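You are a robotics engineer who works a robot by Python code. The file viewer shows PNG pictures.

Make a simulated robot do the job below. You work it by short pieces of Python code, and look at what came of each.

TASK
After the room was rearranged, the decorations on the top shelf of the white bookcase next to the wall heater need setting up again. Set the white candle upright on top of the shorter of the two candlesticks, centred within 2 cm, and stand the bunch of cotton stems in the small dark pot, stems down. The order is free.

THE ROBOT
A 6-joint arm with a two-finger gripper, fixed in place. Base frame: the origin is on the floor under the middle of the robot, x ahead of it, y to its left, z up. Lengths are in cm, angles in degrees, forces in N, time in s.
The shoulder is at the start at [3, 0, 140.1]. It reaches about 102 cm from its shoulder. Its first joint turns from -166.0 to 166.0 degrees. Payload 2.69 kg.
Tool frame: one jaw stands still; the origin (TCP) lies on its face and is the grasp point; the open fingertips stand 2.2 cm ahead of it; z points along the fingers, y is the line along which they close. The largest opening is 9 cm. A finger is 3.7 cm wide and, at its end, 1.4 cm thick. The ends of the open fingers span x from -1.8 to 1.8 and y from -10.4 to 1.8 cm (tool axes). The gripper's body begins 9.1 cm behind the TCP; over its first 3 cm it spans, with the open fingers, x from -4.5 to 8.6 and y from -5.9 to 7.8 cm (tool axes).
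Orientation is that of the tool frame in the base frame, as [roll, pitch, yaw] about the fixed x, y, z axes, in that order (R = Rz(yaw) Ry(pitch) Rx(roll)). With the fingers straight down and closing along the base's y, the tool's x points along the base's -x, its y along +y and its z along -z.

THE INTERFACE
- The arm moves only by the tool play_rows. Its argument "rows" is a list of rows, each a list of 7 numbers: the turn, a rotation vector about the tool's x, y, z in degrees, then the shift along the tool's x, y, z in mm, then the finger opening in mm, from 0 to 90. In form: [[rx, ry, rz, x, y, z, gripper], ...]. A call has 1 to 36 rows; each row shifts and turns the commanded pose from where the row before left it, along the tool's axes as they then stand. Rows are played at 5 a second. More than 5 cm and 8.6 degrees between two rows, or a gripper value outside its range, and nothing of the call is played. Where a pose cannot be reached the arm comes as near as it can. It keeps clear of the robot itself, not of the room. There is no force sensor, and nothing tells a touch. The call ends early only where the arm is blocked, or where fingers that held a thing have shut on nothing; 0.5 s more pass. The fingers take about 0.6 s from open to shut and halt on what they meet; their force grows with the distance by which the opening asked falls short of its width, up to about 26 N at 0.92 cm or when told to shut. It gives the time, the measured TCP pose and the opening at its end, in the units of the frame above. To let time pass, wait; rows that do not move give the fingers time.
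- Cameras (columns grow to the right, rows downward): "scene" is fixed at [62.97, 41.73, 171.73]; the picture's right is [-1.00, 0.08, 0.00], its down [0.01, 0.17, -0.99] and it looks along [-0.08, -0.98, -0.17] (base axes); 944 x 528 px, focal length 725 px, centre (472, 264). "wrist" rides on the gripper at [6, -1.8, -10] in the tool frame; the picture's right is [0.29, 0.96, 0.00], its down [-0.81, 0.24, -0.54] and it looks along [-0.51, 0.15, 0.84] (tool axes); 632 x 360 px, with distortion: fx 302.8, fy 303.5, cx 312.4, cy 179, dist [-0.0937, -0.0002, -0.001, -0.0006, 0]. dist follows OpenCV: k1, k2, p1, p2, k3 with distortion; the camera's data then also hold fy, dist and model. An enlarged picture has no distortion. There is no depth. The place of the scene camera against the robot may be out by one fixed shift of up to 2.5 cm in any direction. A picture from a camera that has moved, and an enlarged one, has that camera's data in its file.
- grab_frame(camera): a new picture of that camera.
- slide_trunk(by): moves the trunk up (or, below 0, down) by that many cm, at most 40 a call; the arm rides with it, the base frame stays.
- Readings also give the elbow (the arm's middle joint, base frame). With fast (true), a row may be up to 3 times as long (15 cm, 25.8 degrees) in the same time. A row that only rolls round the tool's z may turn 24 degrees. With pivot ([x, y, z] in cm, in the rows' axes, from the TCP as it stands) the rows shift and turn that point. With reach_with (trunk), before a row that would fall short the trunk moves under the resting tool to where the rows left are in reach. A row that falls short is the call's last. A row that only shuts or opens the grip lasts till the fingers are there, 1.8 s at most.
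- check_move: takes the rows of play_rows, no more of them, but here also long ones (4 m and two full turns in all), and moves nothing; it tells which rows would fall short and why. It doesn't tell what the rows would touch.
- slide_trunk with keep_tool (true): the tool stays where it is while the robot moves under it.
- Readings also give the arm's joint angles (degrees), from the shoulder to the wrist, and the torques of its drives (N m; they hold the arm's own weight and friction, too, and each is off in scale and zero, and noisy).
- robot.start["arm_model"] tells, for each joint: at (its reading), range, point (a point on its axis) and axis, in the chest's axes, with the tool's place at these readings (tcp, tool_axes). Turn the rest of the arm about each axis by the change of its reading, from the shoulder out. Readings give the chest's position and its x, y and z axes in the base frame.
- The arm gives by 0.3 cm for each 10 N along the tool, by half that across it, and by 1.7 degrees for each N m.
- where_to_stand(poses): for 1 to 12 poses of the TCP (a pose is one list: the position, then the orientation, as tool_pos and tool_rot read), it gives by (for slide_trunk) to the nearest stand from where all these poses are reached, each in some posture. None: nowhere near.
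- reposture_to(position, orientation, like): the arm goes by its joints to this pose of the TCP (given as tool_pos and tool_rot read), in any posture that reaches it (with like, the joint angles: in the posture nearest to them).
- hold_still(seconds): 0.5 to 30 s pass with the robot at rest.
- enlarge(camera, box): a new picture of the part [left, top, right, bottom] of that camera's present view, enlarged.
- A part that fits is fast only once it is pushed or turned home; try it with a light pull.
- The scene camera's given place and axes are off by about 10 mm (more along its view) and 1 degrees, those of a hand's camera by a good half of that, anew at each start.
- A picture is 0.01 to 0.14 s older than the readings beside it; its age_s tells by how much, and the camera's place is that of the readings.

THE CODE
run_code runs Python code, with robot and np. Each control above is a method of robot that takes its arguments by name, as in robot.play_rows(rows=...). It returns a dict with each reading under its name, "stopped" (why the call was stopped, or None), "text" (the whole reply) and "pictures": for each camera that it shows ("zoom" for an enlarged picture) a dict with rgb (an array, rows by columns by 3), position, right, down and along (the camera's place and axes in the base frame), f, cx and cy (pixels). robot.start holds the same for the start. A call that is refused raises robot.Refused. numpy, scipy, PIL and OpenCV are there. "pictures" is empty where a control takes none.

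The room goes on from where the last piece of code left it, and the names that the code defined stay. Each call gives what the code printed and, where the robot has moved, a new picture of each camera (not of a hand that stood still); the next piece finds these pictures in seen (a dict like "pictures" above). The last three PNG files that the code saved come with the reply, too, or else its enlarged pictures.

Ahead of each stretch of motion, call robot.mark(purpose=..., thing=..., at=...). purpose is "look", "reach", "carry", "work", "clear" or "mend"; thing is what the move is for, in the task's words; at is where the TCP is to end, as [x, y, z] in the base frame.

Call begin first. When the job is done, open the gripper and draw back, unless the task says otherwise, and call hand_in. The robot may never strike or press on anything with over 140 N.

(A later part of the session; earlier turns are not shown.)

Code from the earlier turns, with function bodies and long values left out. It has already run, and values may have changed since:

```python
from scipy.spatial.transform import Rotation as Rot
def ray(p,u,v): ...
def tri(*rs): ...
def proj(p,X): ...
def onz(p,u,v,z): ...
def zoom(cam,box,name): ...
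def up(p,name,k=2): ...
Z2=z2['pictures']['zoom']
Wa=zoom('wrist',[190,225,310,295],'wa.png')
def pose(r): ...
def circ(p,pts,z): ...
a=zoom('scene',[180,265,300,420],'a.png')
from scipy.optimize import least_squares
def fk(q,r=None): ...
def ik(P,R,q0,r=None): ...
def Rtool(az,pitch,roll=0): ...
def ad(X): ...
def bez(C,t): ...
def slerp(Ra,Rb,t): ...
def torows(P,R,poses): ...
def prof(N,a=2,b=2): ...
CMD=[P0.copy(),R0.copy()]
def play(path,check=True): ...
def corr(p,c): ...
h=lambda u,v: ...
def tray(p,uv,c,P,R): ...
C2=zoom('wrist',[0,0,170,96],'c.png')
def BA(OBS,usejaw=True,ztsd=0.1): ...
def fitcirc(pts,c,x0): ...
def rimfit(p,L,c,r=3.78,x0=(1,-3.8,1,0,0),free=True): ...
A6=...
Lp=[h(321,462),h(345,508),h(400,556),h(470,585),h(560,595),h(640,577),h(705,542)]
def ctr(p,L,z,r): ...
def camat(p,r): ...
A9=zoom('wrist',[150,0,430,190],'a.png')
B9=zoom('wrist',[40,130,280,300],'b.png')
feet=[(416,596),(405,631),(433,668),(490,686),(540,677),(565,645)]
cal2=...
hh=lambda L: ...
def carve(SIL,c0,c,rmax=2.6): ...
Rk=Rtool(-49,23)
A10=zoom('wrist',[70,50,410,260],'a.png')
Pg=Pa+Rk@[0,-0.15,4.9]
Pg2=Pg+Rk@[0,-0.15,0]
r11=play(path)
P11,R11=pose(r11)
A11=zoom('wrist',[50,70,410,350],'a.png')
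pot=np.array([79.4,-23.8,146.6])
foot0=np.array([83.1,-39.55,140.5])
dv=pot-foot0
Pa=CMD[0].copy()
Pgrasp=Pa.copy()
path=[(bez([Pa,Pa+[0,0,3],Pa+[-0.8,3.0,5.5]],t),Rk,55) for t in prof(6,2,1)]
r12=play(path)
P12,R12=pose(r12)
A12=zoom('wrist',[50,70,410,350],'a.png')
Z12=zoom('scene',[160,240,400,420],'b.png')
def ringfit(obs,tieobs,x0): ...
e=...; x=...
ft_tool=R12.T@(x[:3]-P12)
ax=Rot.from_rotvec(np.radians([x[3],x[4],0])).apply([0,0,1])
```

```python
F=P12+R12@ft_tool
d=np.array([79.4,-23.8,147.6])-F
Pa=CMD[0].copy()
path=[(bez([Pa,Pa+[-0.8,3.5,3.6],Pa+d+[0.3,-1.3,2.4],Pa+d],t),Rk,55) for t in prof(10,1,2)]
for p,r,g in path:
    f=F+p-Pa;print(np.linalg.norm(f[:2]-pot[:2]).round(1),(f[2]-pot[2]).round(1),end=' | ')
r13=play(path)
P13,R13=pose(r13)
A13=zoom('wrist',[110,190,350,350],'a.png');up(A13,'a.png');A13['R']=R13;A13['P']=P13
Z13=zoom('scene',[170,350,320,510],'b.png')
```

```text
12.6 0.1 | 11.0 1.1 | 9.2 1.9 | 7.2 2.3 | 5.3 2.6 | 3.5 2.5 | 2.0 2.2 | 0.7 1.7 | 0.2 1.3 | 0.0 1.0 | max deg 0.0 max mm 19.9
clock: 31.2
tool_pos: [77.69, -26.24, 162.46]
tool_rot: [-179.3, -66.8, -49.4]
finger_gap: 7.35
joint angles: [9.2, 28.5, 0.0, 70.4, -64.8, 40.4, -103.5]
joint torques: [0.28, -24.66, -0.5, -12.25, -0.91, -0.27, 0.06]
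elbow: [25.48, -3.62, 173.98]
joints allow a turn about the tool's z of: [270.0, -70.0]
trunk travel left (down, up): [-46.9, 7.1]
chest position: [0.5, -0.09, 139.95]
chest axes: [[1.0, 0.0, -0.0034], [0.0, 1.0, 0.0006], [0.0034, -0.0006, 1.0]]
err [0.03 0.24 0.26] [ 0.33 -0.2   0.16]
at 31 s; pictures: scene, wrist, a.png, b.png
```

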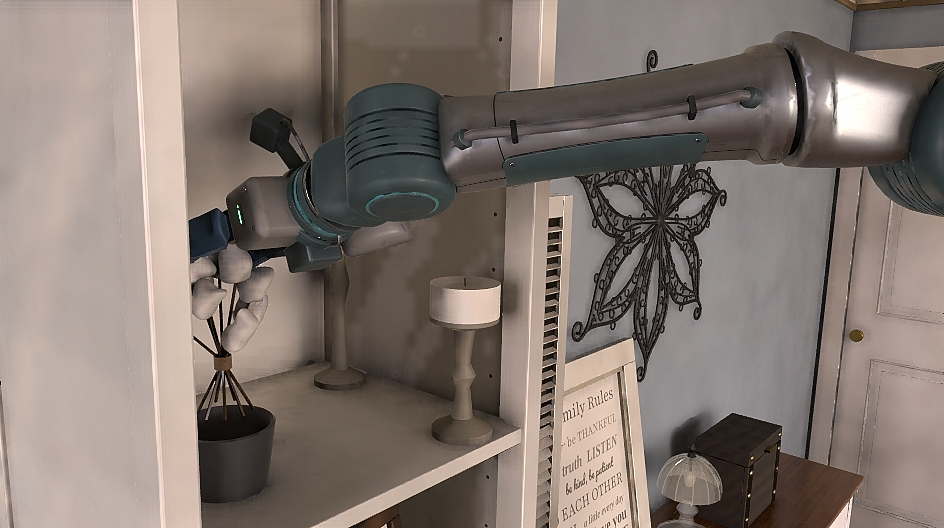

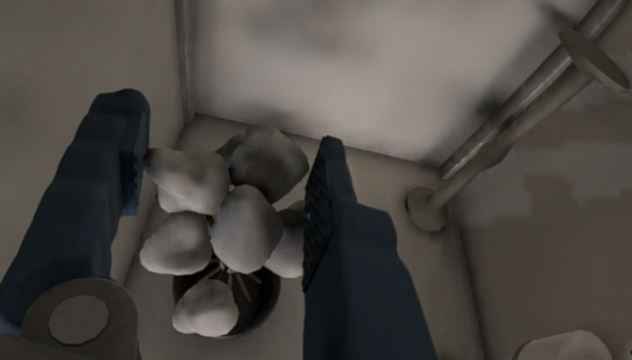

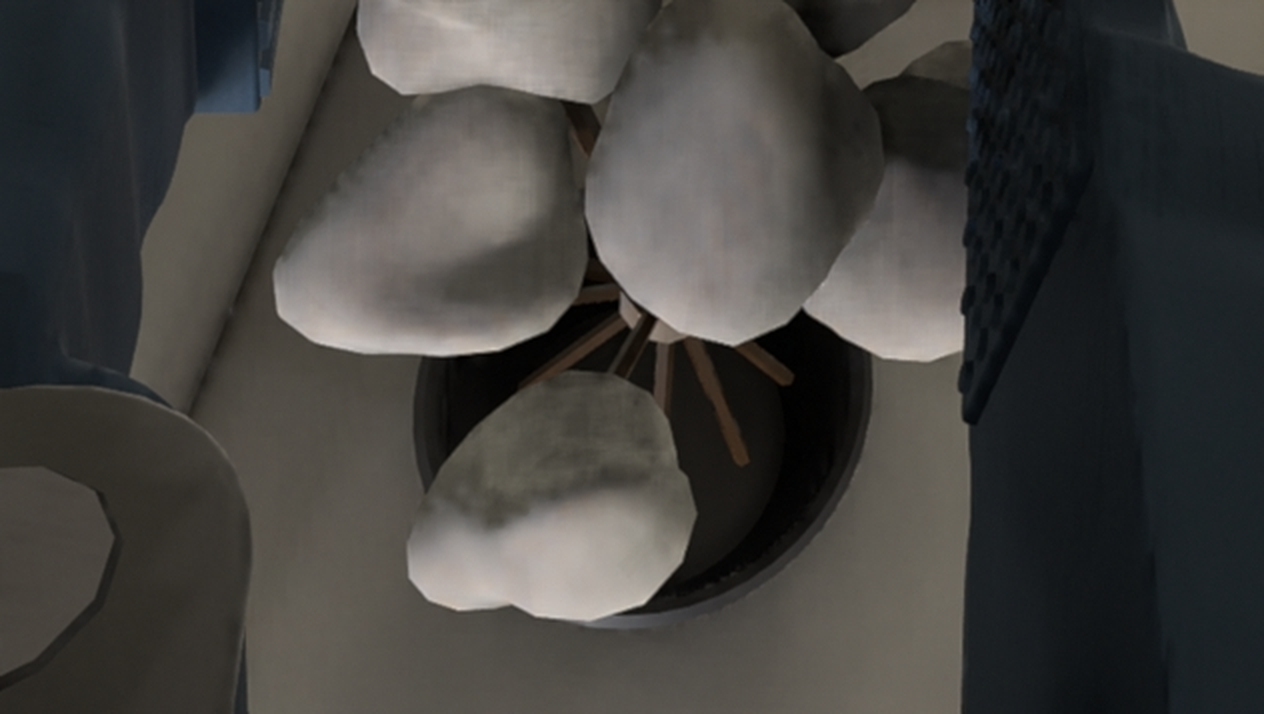

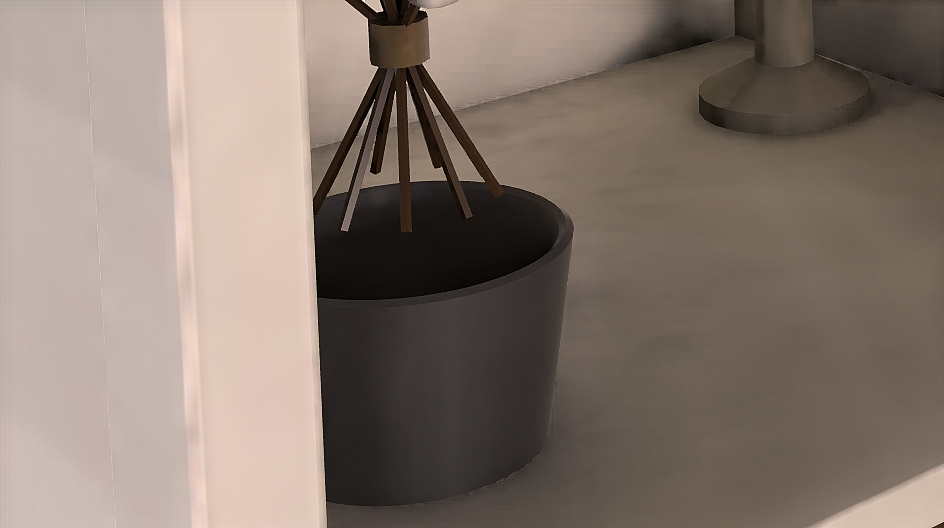

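```python
x,e=ringfit([(Z13,[(345,230),(407,231),(468,217),(499,194),(438,167),(376,172)]),(A13,hh([(741,461),(788,379)]))],[(Z13,(399,38))],P13+R13@ft_tool);print(x,e,P13+R13@ft_tool)
pr,e=fitcirc([(Z13,[(318,199),(420,180),(520,188),(574,228),(540,268),(470,295),(380,307),(320,306)]),(A13,hh([(419,360),(413,420),(421,480),(610,629),(700,616),(780,570),(840,500),(870,420),(871,360)]))],cal2,[79,-24,146,4.4]);print(pr,e)
for z in (140.4,140.8,141.2,141.6):
    print(z,[np.linalg.norm(onz(corr(B9,cal2),*h(*uv),z)[:2]-[79.34,-23.66]).round(2) for uv in [(755,530),(735,490),(690,455),(620,438),(520,455),(440,498),(385,550)]],[np.linalg.norm(onz(corr(A13,cal2),*h(*uv),z)[:2]-pr[:2]).round(2) for uv in [(783,430),(765,505),(720,555)]])
print('pot bottom',[ (z,circ(corr(Z13,cal2),[(326,501),(380,506),(450,497),(510,475),(545,440)],z)) for z in (140.0,140.4,140.8)])
```

```text
[ 79.54 -23.84 147.63  -0.31   0.83  24.26] 0.041027439491016414 [ 79.6  -23.88 147.81]
[ 79.64 -23.88 146.39   4.57] 0.17
140.4 [np.float64(3.4), np.float64(3.55), np.float64(3.7), np.float64(3.8), np.float64(3.78), np.float64(3.73), np.float64(3.69)] [np.float64(3.32), np.float64(3.3), np.float64(3.23)]
140.8 [np.float64(3.34), np.float64(3.43), np.float64(3.5), np.float64(3.55), np.float64(3.51), np.float64(3.48), np.float64(3.5)] [np.float64(3.27), np.float64(3.3), np.float64(3.26)]
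141.2 [np.float64(3.29), np.float64(3.31), np.float64(3.31), np.float64(3.31), np.float64(3.25), np.float64(3.24), np.float64(3.3)] [np.float64(3.22), np.float64(3.3), np.float64(3.28)]
141.6 [np.float64(3.25), np.float64(3.2), np.float64(3.13), np.float64(3.06), np.float64(2.98), np.float64(3.01), np.float64(3.12)] [np.float64(3.17), np.float64(3.29), np.float64(3.31)]
pot bottom [(140.0, (array([ 79.73, -24.46]), np.float64(3.663699820593303))), (140.4, (array([ 79.51, -23.66]), np.float64(3.6188706015298298))), (140.8, (array([ 79.29, -22.85]), np.float64(3.5740413824677697)))]
at 31 s; pictures: none, as the robot has not moved
```

```python
Pa=CMD[0].copy();Pd=np.array([Pa[0]+0.05,Pa[1],Pgrasp[2]+0.62]);print(Pd-Pa)
path=[(Pa+(Pd-Pa)*t,Rk,55) for t in prof(8,1,3)]
r14=play(path)
P14,R14=pose(r14)
A14=zoom('wrist',[110,190,350,350],'a.png');up(A14,'a.png');A14['R']=R14;A14['P']=P14
Z14=zoom('scene',[170,350,320,510],'b.png')
```

```text
[ 0.05  0.   -6.34]
max deg 0.0 max mm 10.6
clock: 33.1
tool_pos: [77.64, -26.24, 155.97]
tool_rot: [-179.2, -66.8, -49.5]
finger_gap: 7.35
joint angles: [9.2, 29.9, 0.0, 78.0, -75.5, 37.3, -89.8]
joint torques: [1.04, -24.46, -0.81, -11.5, -0.76, -0.07, -0.04]
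elbow: [26.31, -3.46, 172.96]
joints allow a turn about the tool's z of: [260.0, -80.0]
trunk travel left (down, up): [-46.9, 7.1]
chest position: [0.52, -0.1, 139.95]
chest axes: [[1.0, 0.0, -0.0035], [0.0, 1.0, 0.0006], [0.0035, -0.0006, 1.0]]
err [-0.07  0.24  0.1 ] [ 0.34 -0.2   0.2 ]
at 33 s; pictures: scene, wrist, a.png, b.png
```

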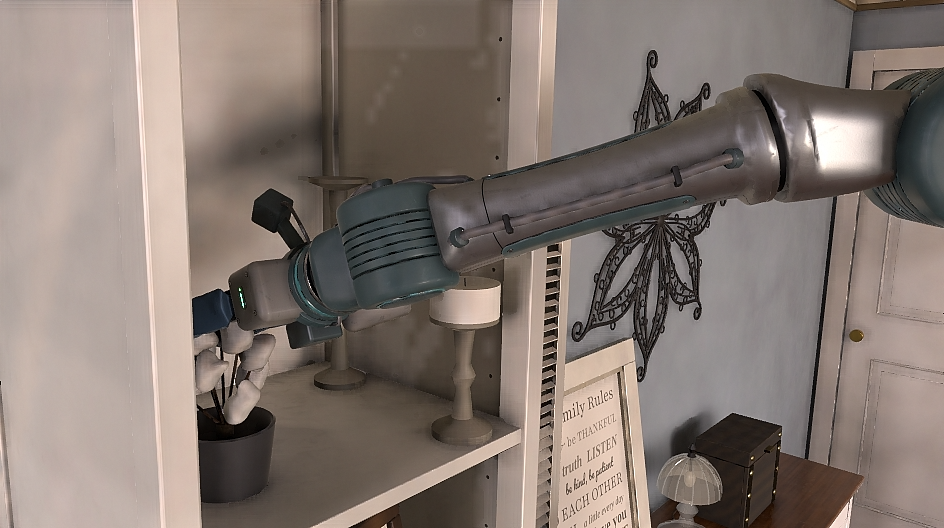

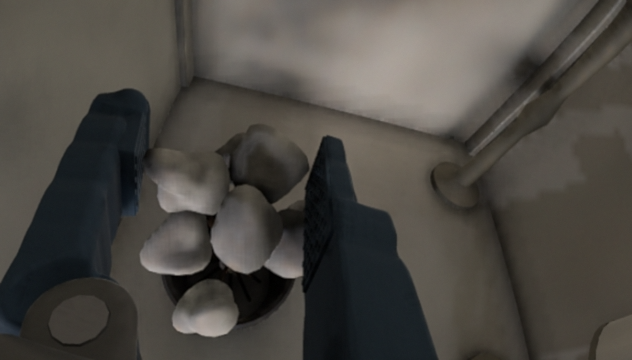

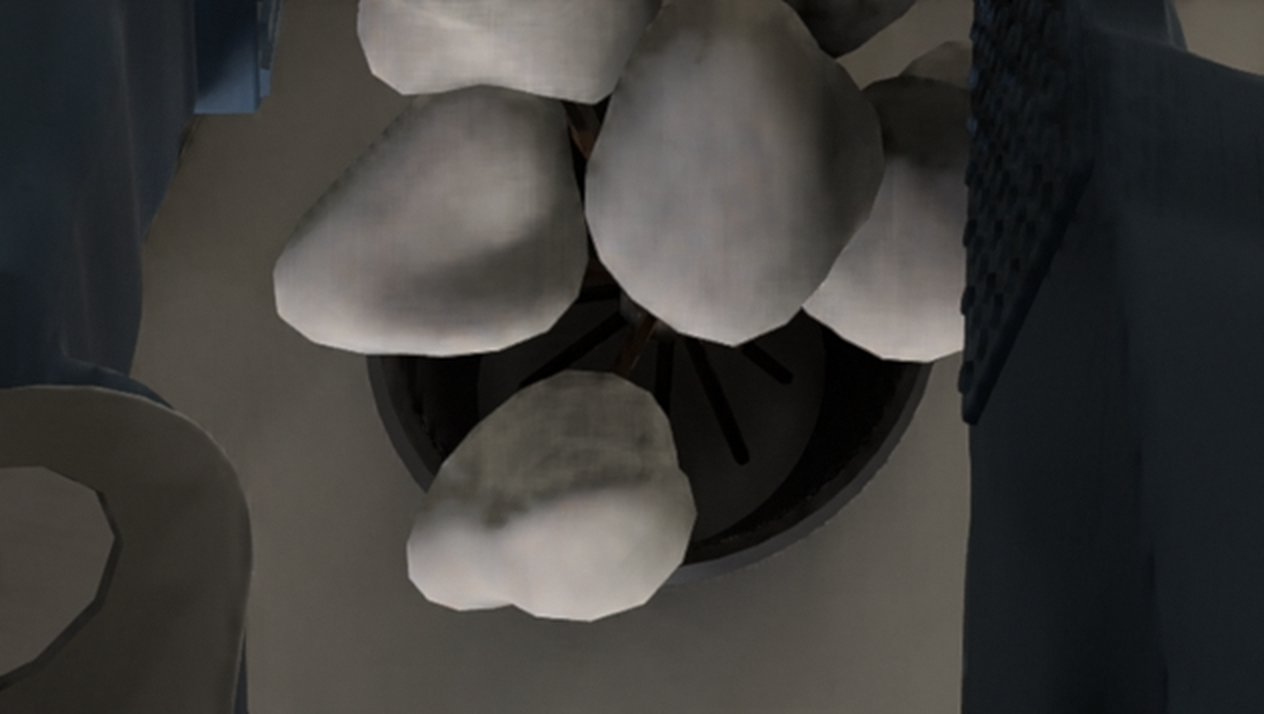

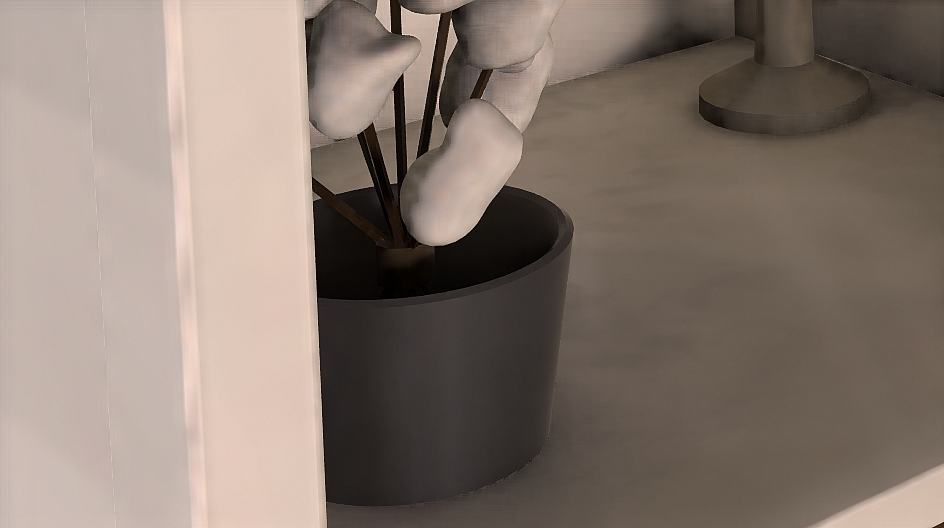

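```python
Pa=CMD[0].copy();Pb=Pa+[0,0,-0.1];Pc=Pb+Rk@[0.1,0.35,-0.2]
Pend=np.array([62.0,-19.0,163.5])
robot.mark(purpose='clear',thing='bunch of cotton stems',at=[float(v) for v in Pend])
path=[(Pb,Rk,68),(Pb,Rk,76),(Pb,Rk,83),(Pb+Rk@[0,0.15,0],Rk,90),(Pc,Rk,90)]
path+=[(bez([Pc,Pc+Rk@[0.6,0.1,-6],Pc+Rk@[0.8,1.5,-12],Pend],t),Rk,90) for t in prof(10,2,2)]
print([ad(p+r@[0,-10.6,0.5])[0].round(1).tolist() for p,r,g in path[4:]])
r15=play(path)
P15,R15=pose(r15)
Z15=zoom('scene',[170,290,400,510],'a.png')
A15=zoom('wrist',[60,40,632,340],'b.png');up(A15,'b.png');A15['R']=R15;A15['P']=P15
Z16=zoom('scene',[400,260,540,450],'c.png')
```

```text
[[37.1, 13.2, 155.7], [37.1, 12.6, 156.1], [37.1, 11.2, 156.8], [37.0, 9.2, 157.8], [36.7, 7.2, 158.8], [36.2, 5.2, 159.8], [35.5, 3.1, 160.7], [34.5, 1.1, 161.6], [33.2, -1.0, 162.5], [32.2, -2.3, 163.0], [31.6, -3.0, 163.3]]
max deg 0.0 max mm 25.6
clock: 36.8
tool_pos: [62.19, -18.53, 163.36]
tool_rot: [-179.7, -67.0, -49.2]
finger_gap: 8.97
joint angles: [2.7, 4.9, 0.0, 102.2, -74.4, 43.6, -88.8]
joint torques: [0.52, -14.72, -0.61, -11.93, -0.9, 0.1, -0.04]
elbow: [10.44, -0.52, 180.17]
joints allow a turn about the tool's z of: [260.0, -80.0]
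trunk travel left (down, up): [-46.9, 7.1]
chest position: [0.22, 0.03, 139.91]
chest axes: [[1.0, 0.0, -0.0021], [0.0, 1.0, 0.0002], [0.0021, -0.0002, 1.0]]
err [ 0.19  0.47 -0.14] [0.12 0.   0.08]
at 37 s; pictures: scene, wrist, a.png, b.png, c.png
```

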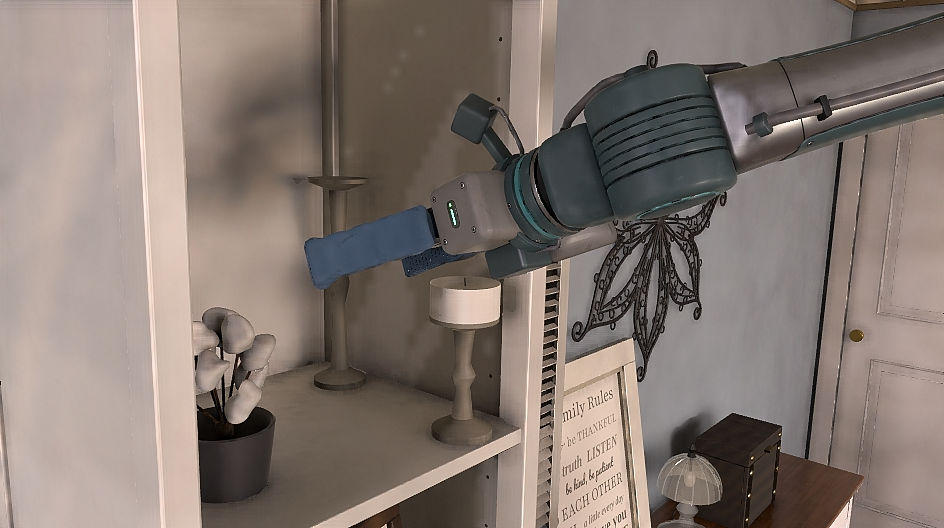

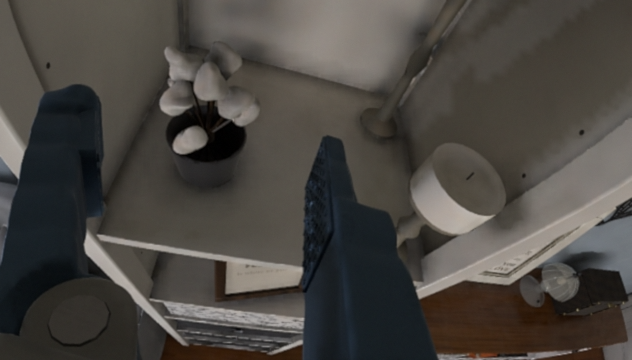

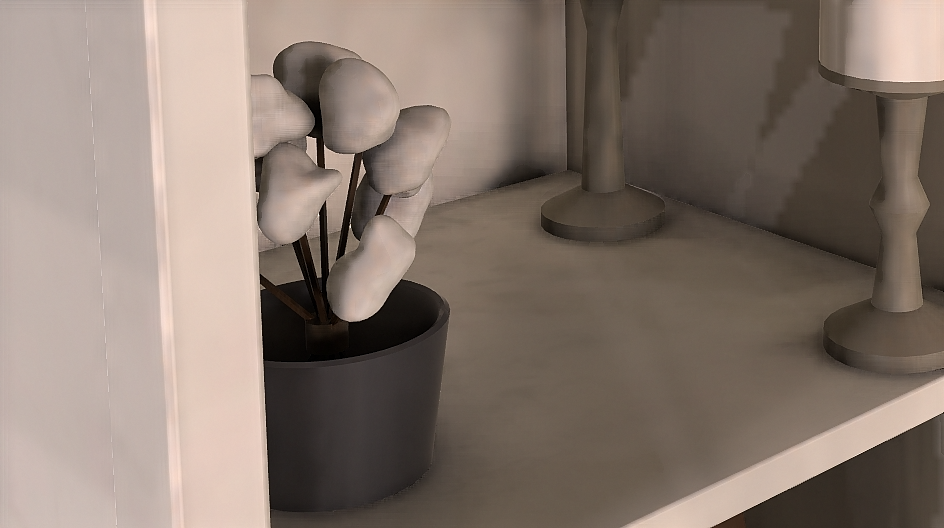

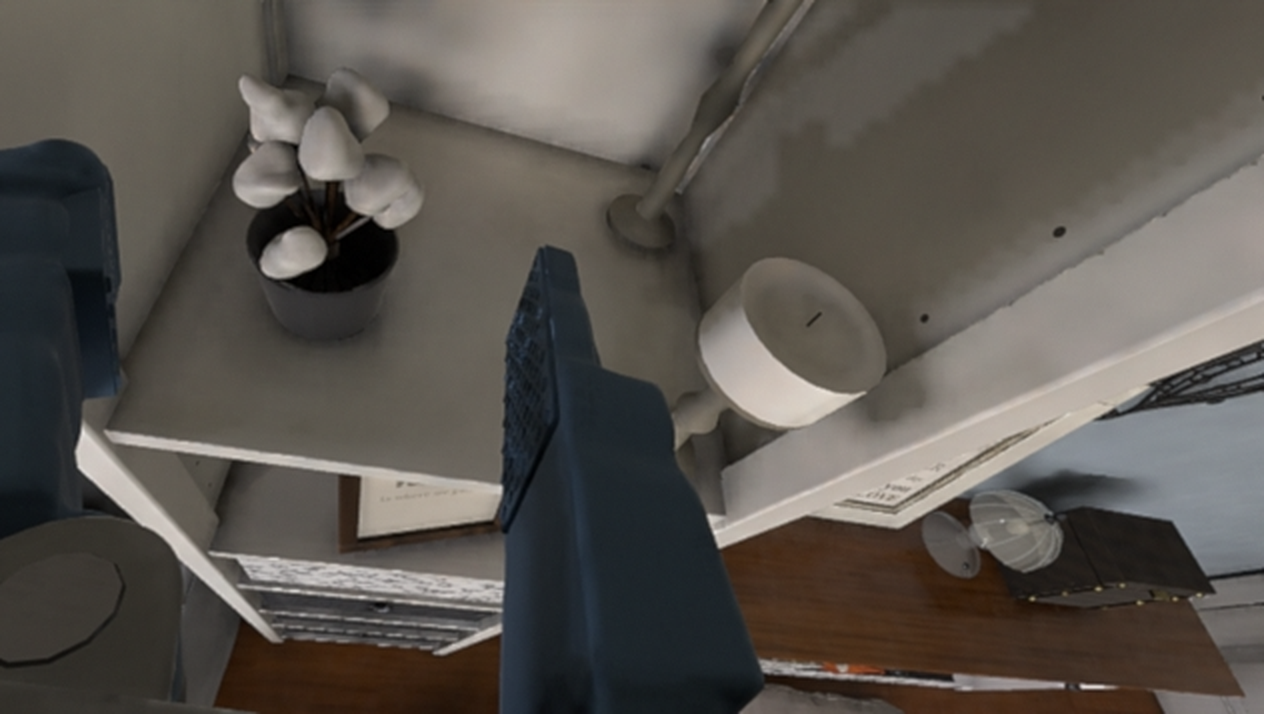

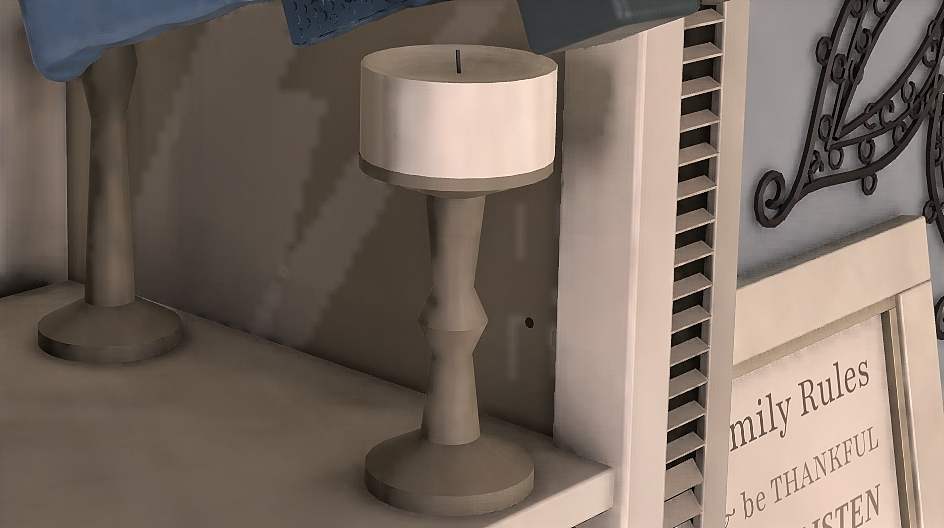

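```python
X,e=tri(ray(corr(Z16,cal2),459,73),ray(corr(A15,cal2),*h(808,326)))
pl,_=fitcirc([(Z2,[(423,86),(506,65),(591,87),(506,106)]),(Wa,[(100,153),(200,168),(280,230),(295,280),(250,347),(30,325)]),(A6,Lp)],cal2,[57,-35,153,3.7])
print(X,e,pl,'offset',np.linalg.norm(X[:2]-pl[:2]))
```

```text
[ 56.88 -34.98 157.26] [0.02, 0.02] [ 56.78 -35.39 153.96   3.84] offset 0.42892616559829194
at 37 s; pictures: none, as the robot has not moved
```

Request:
hand_in()

```text
Handed in.
```

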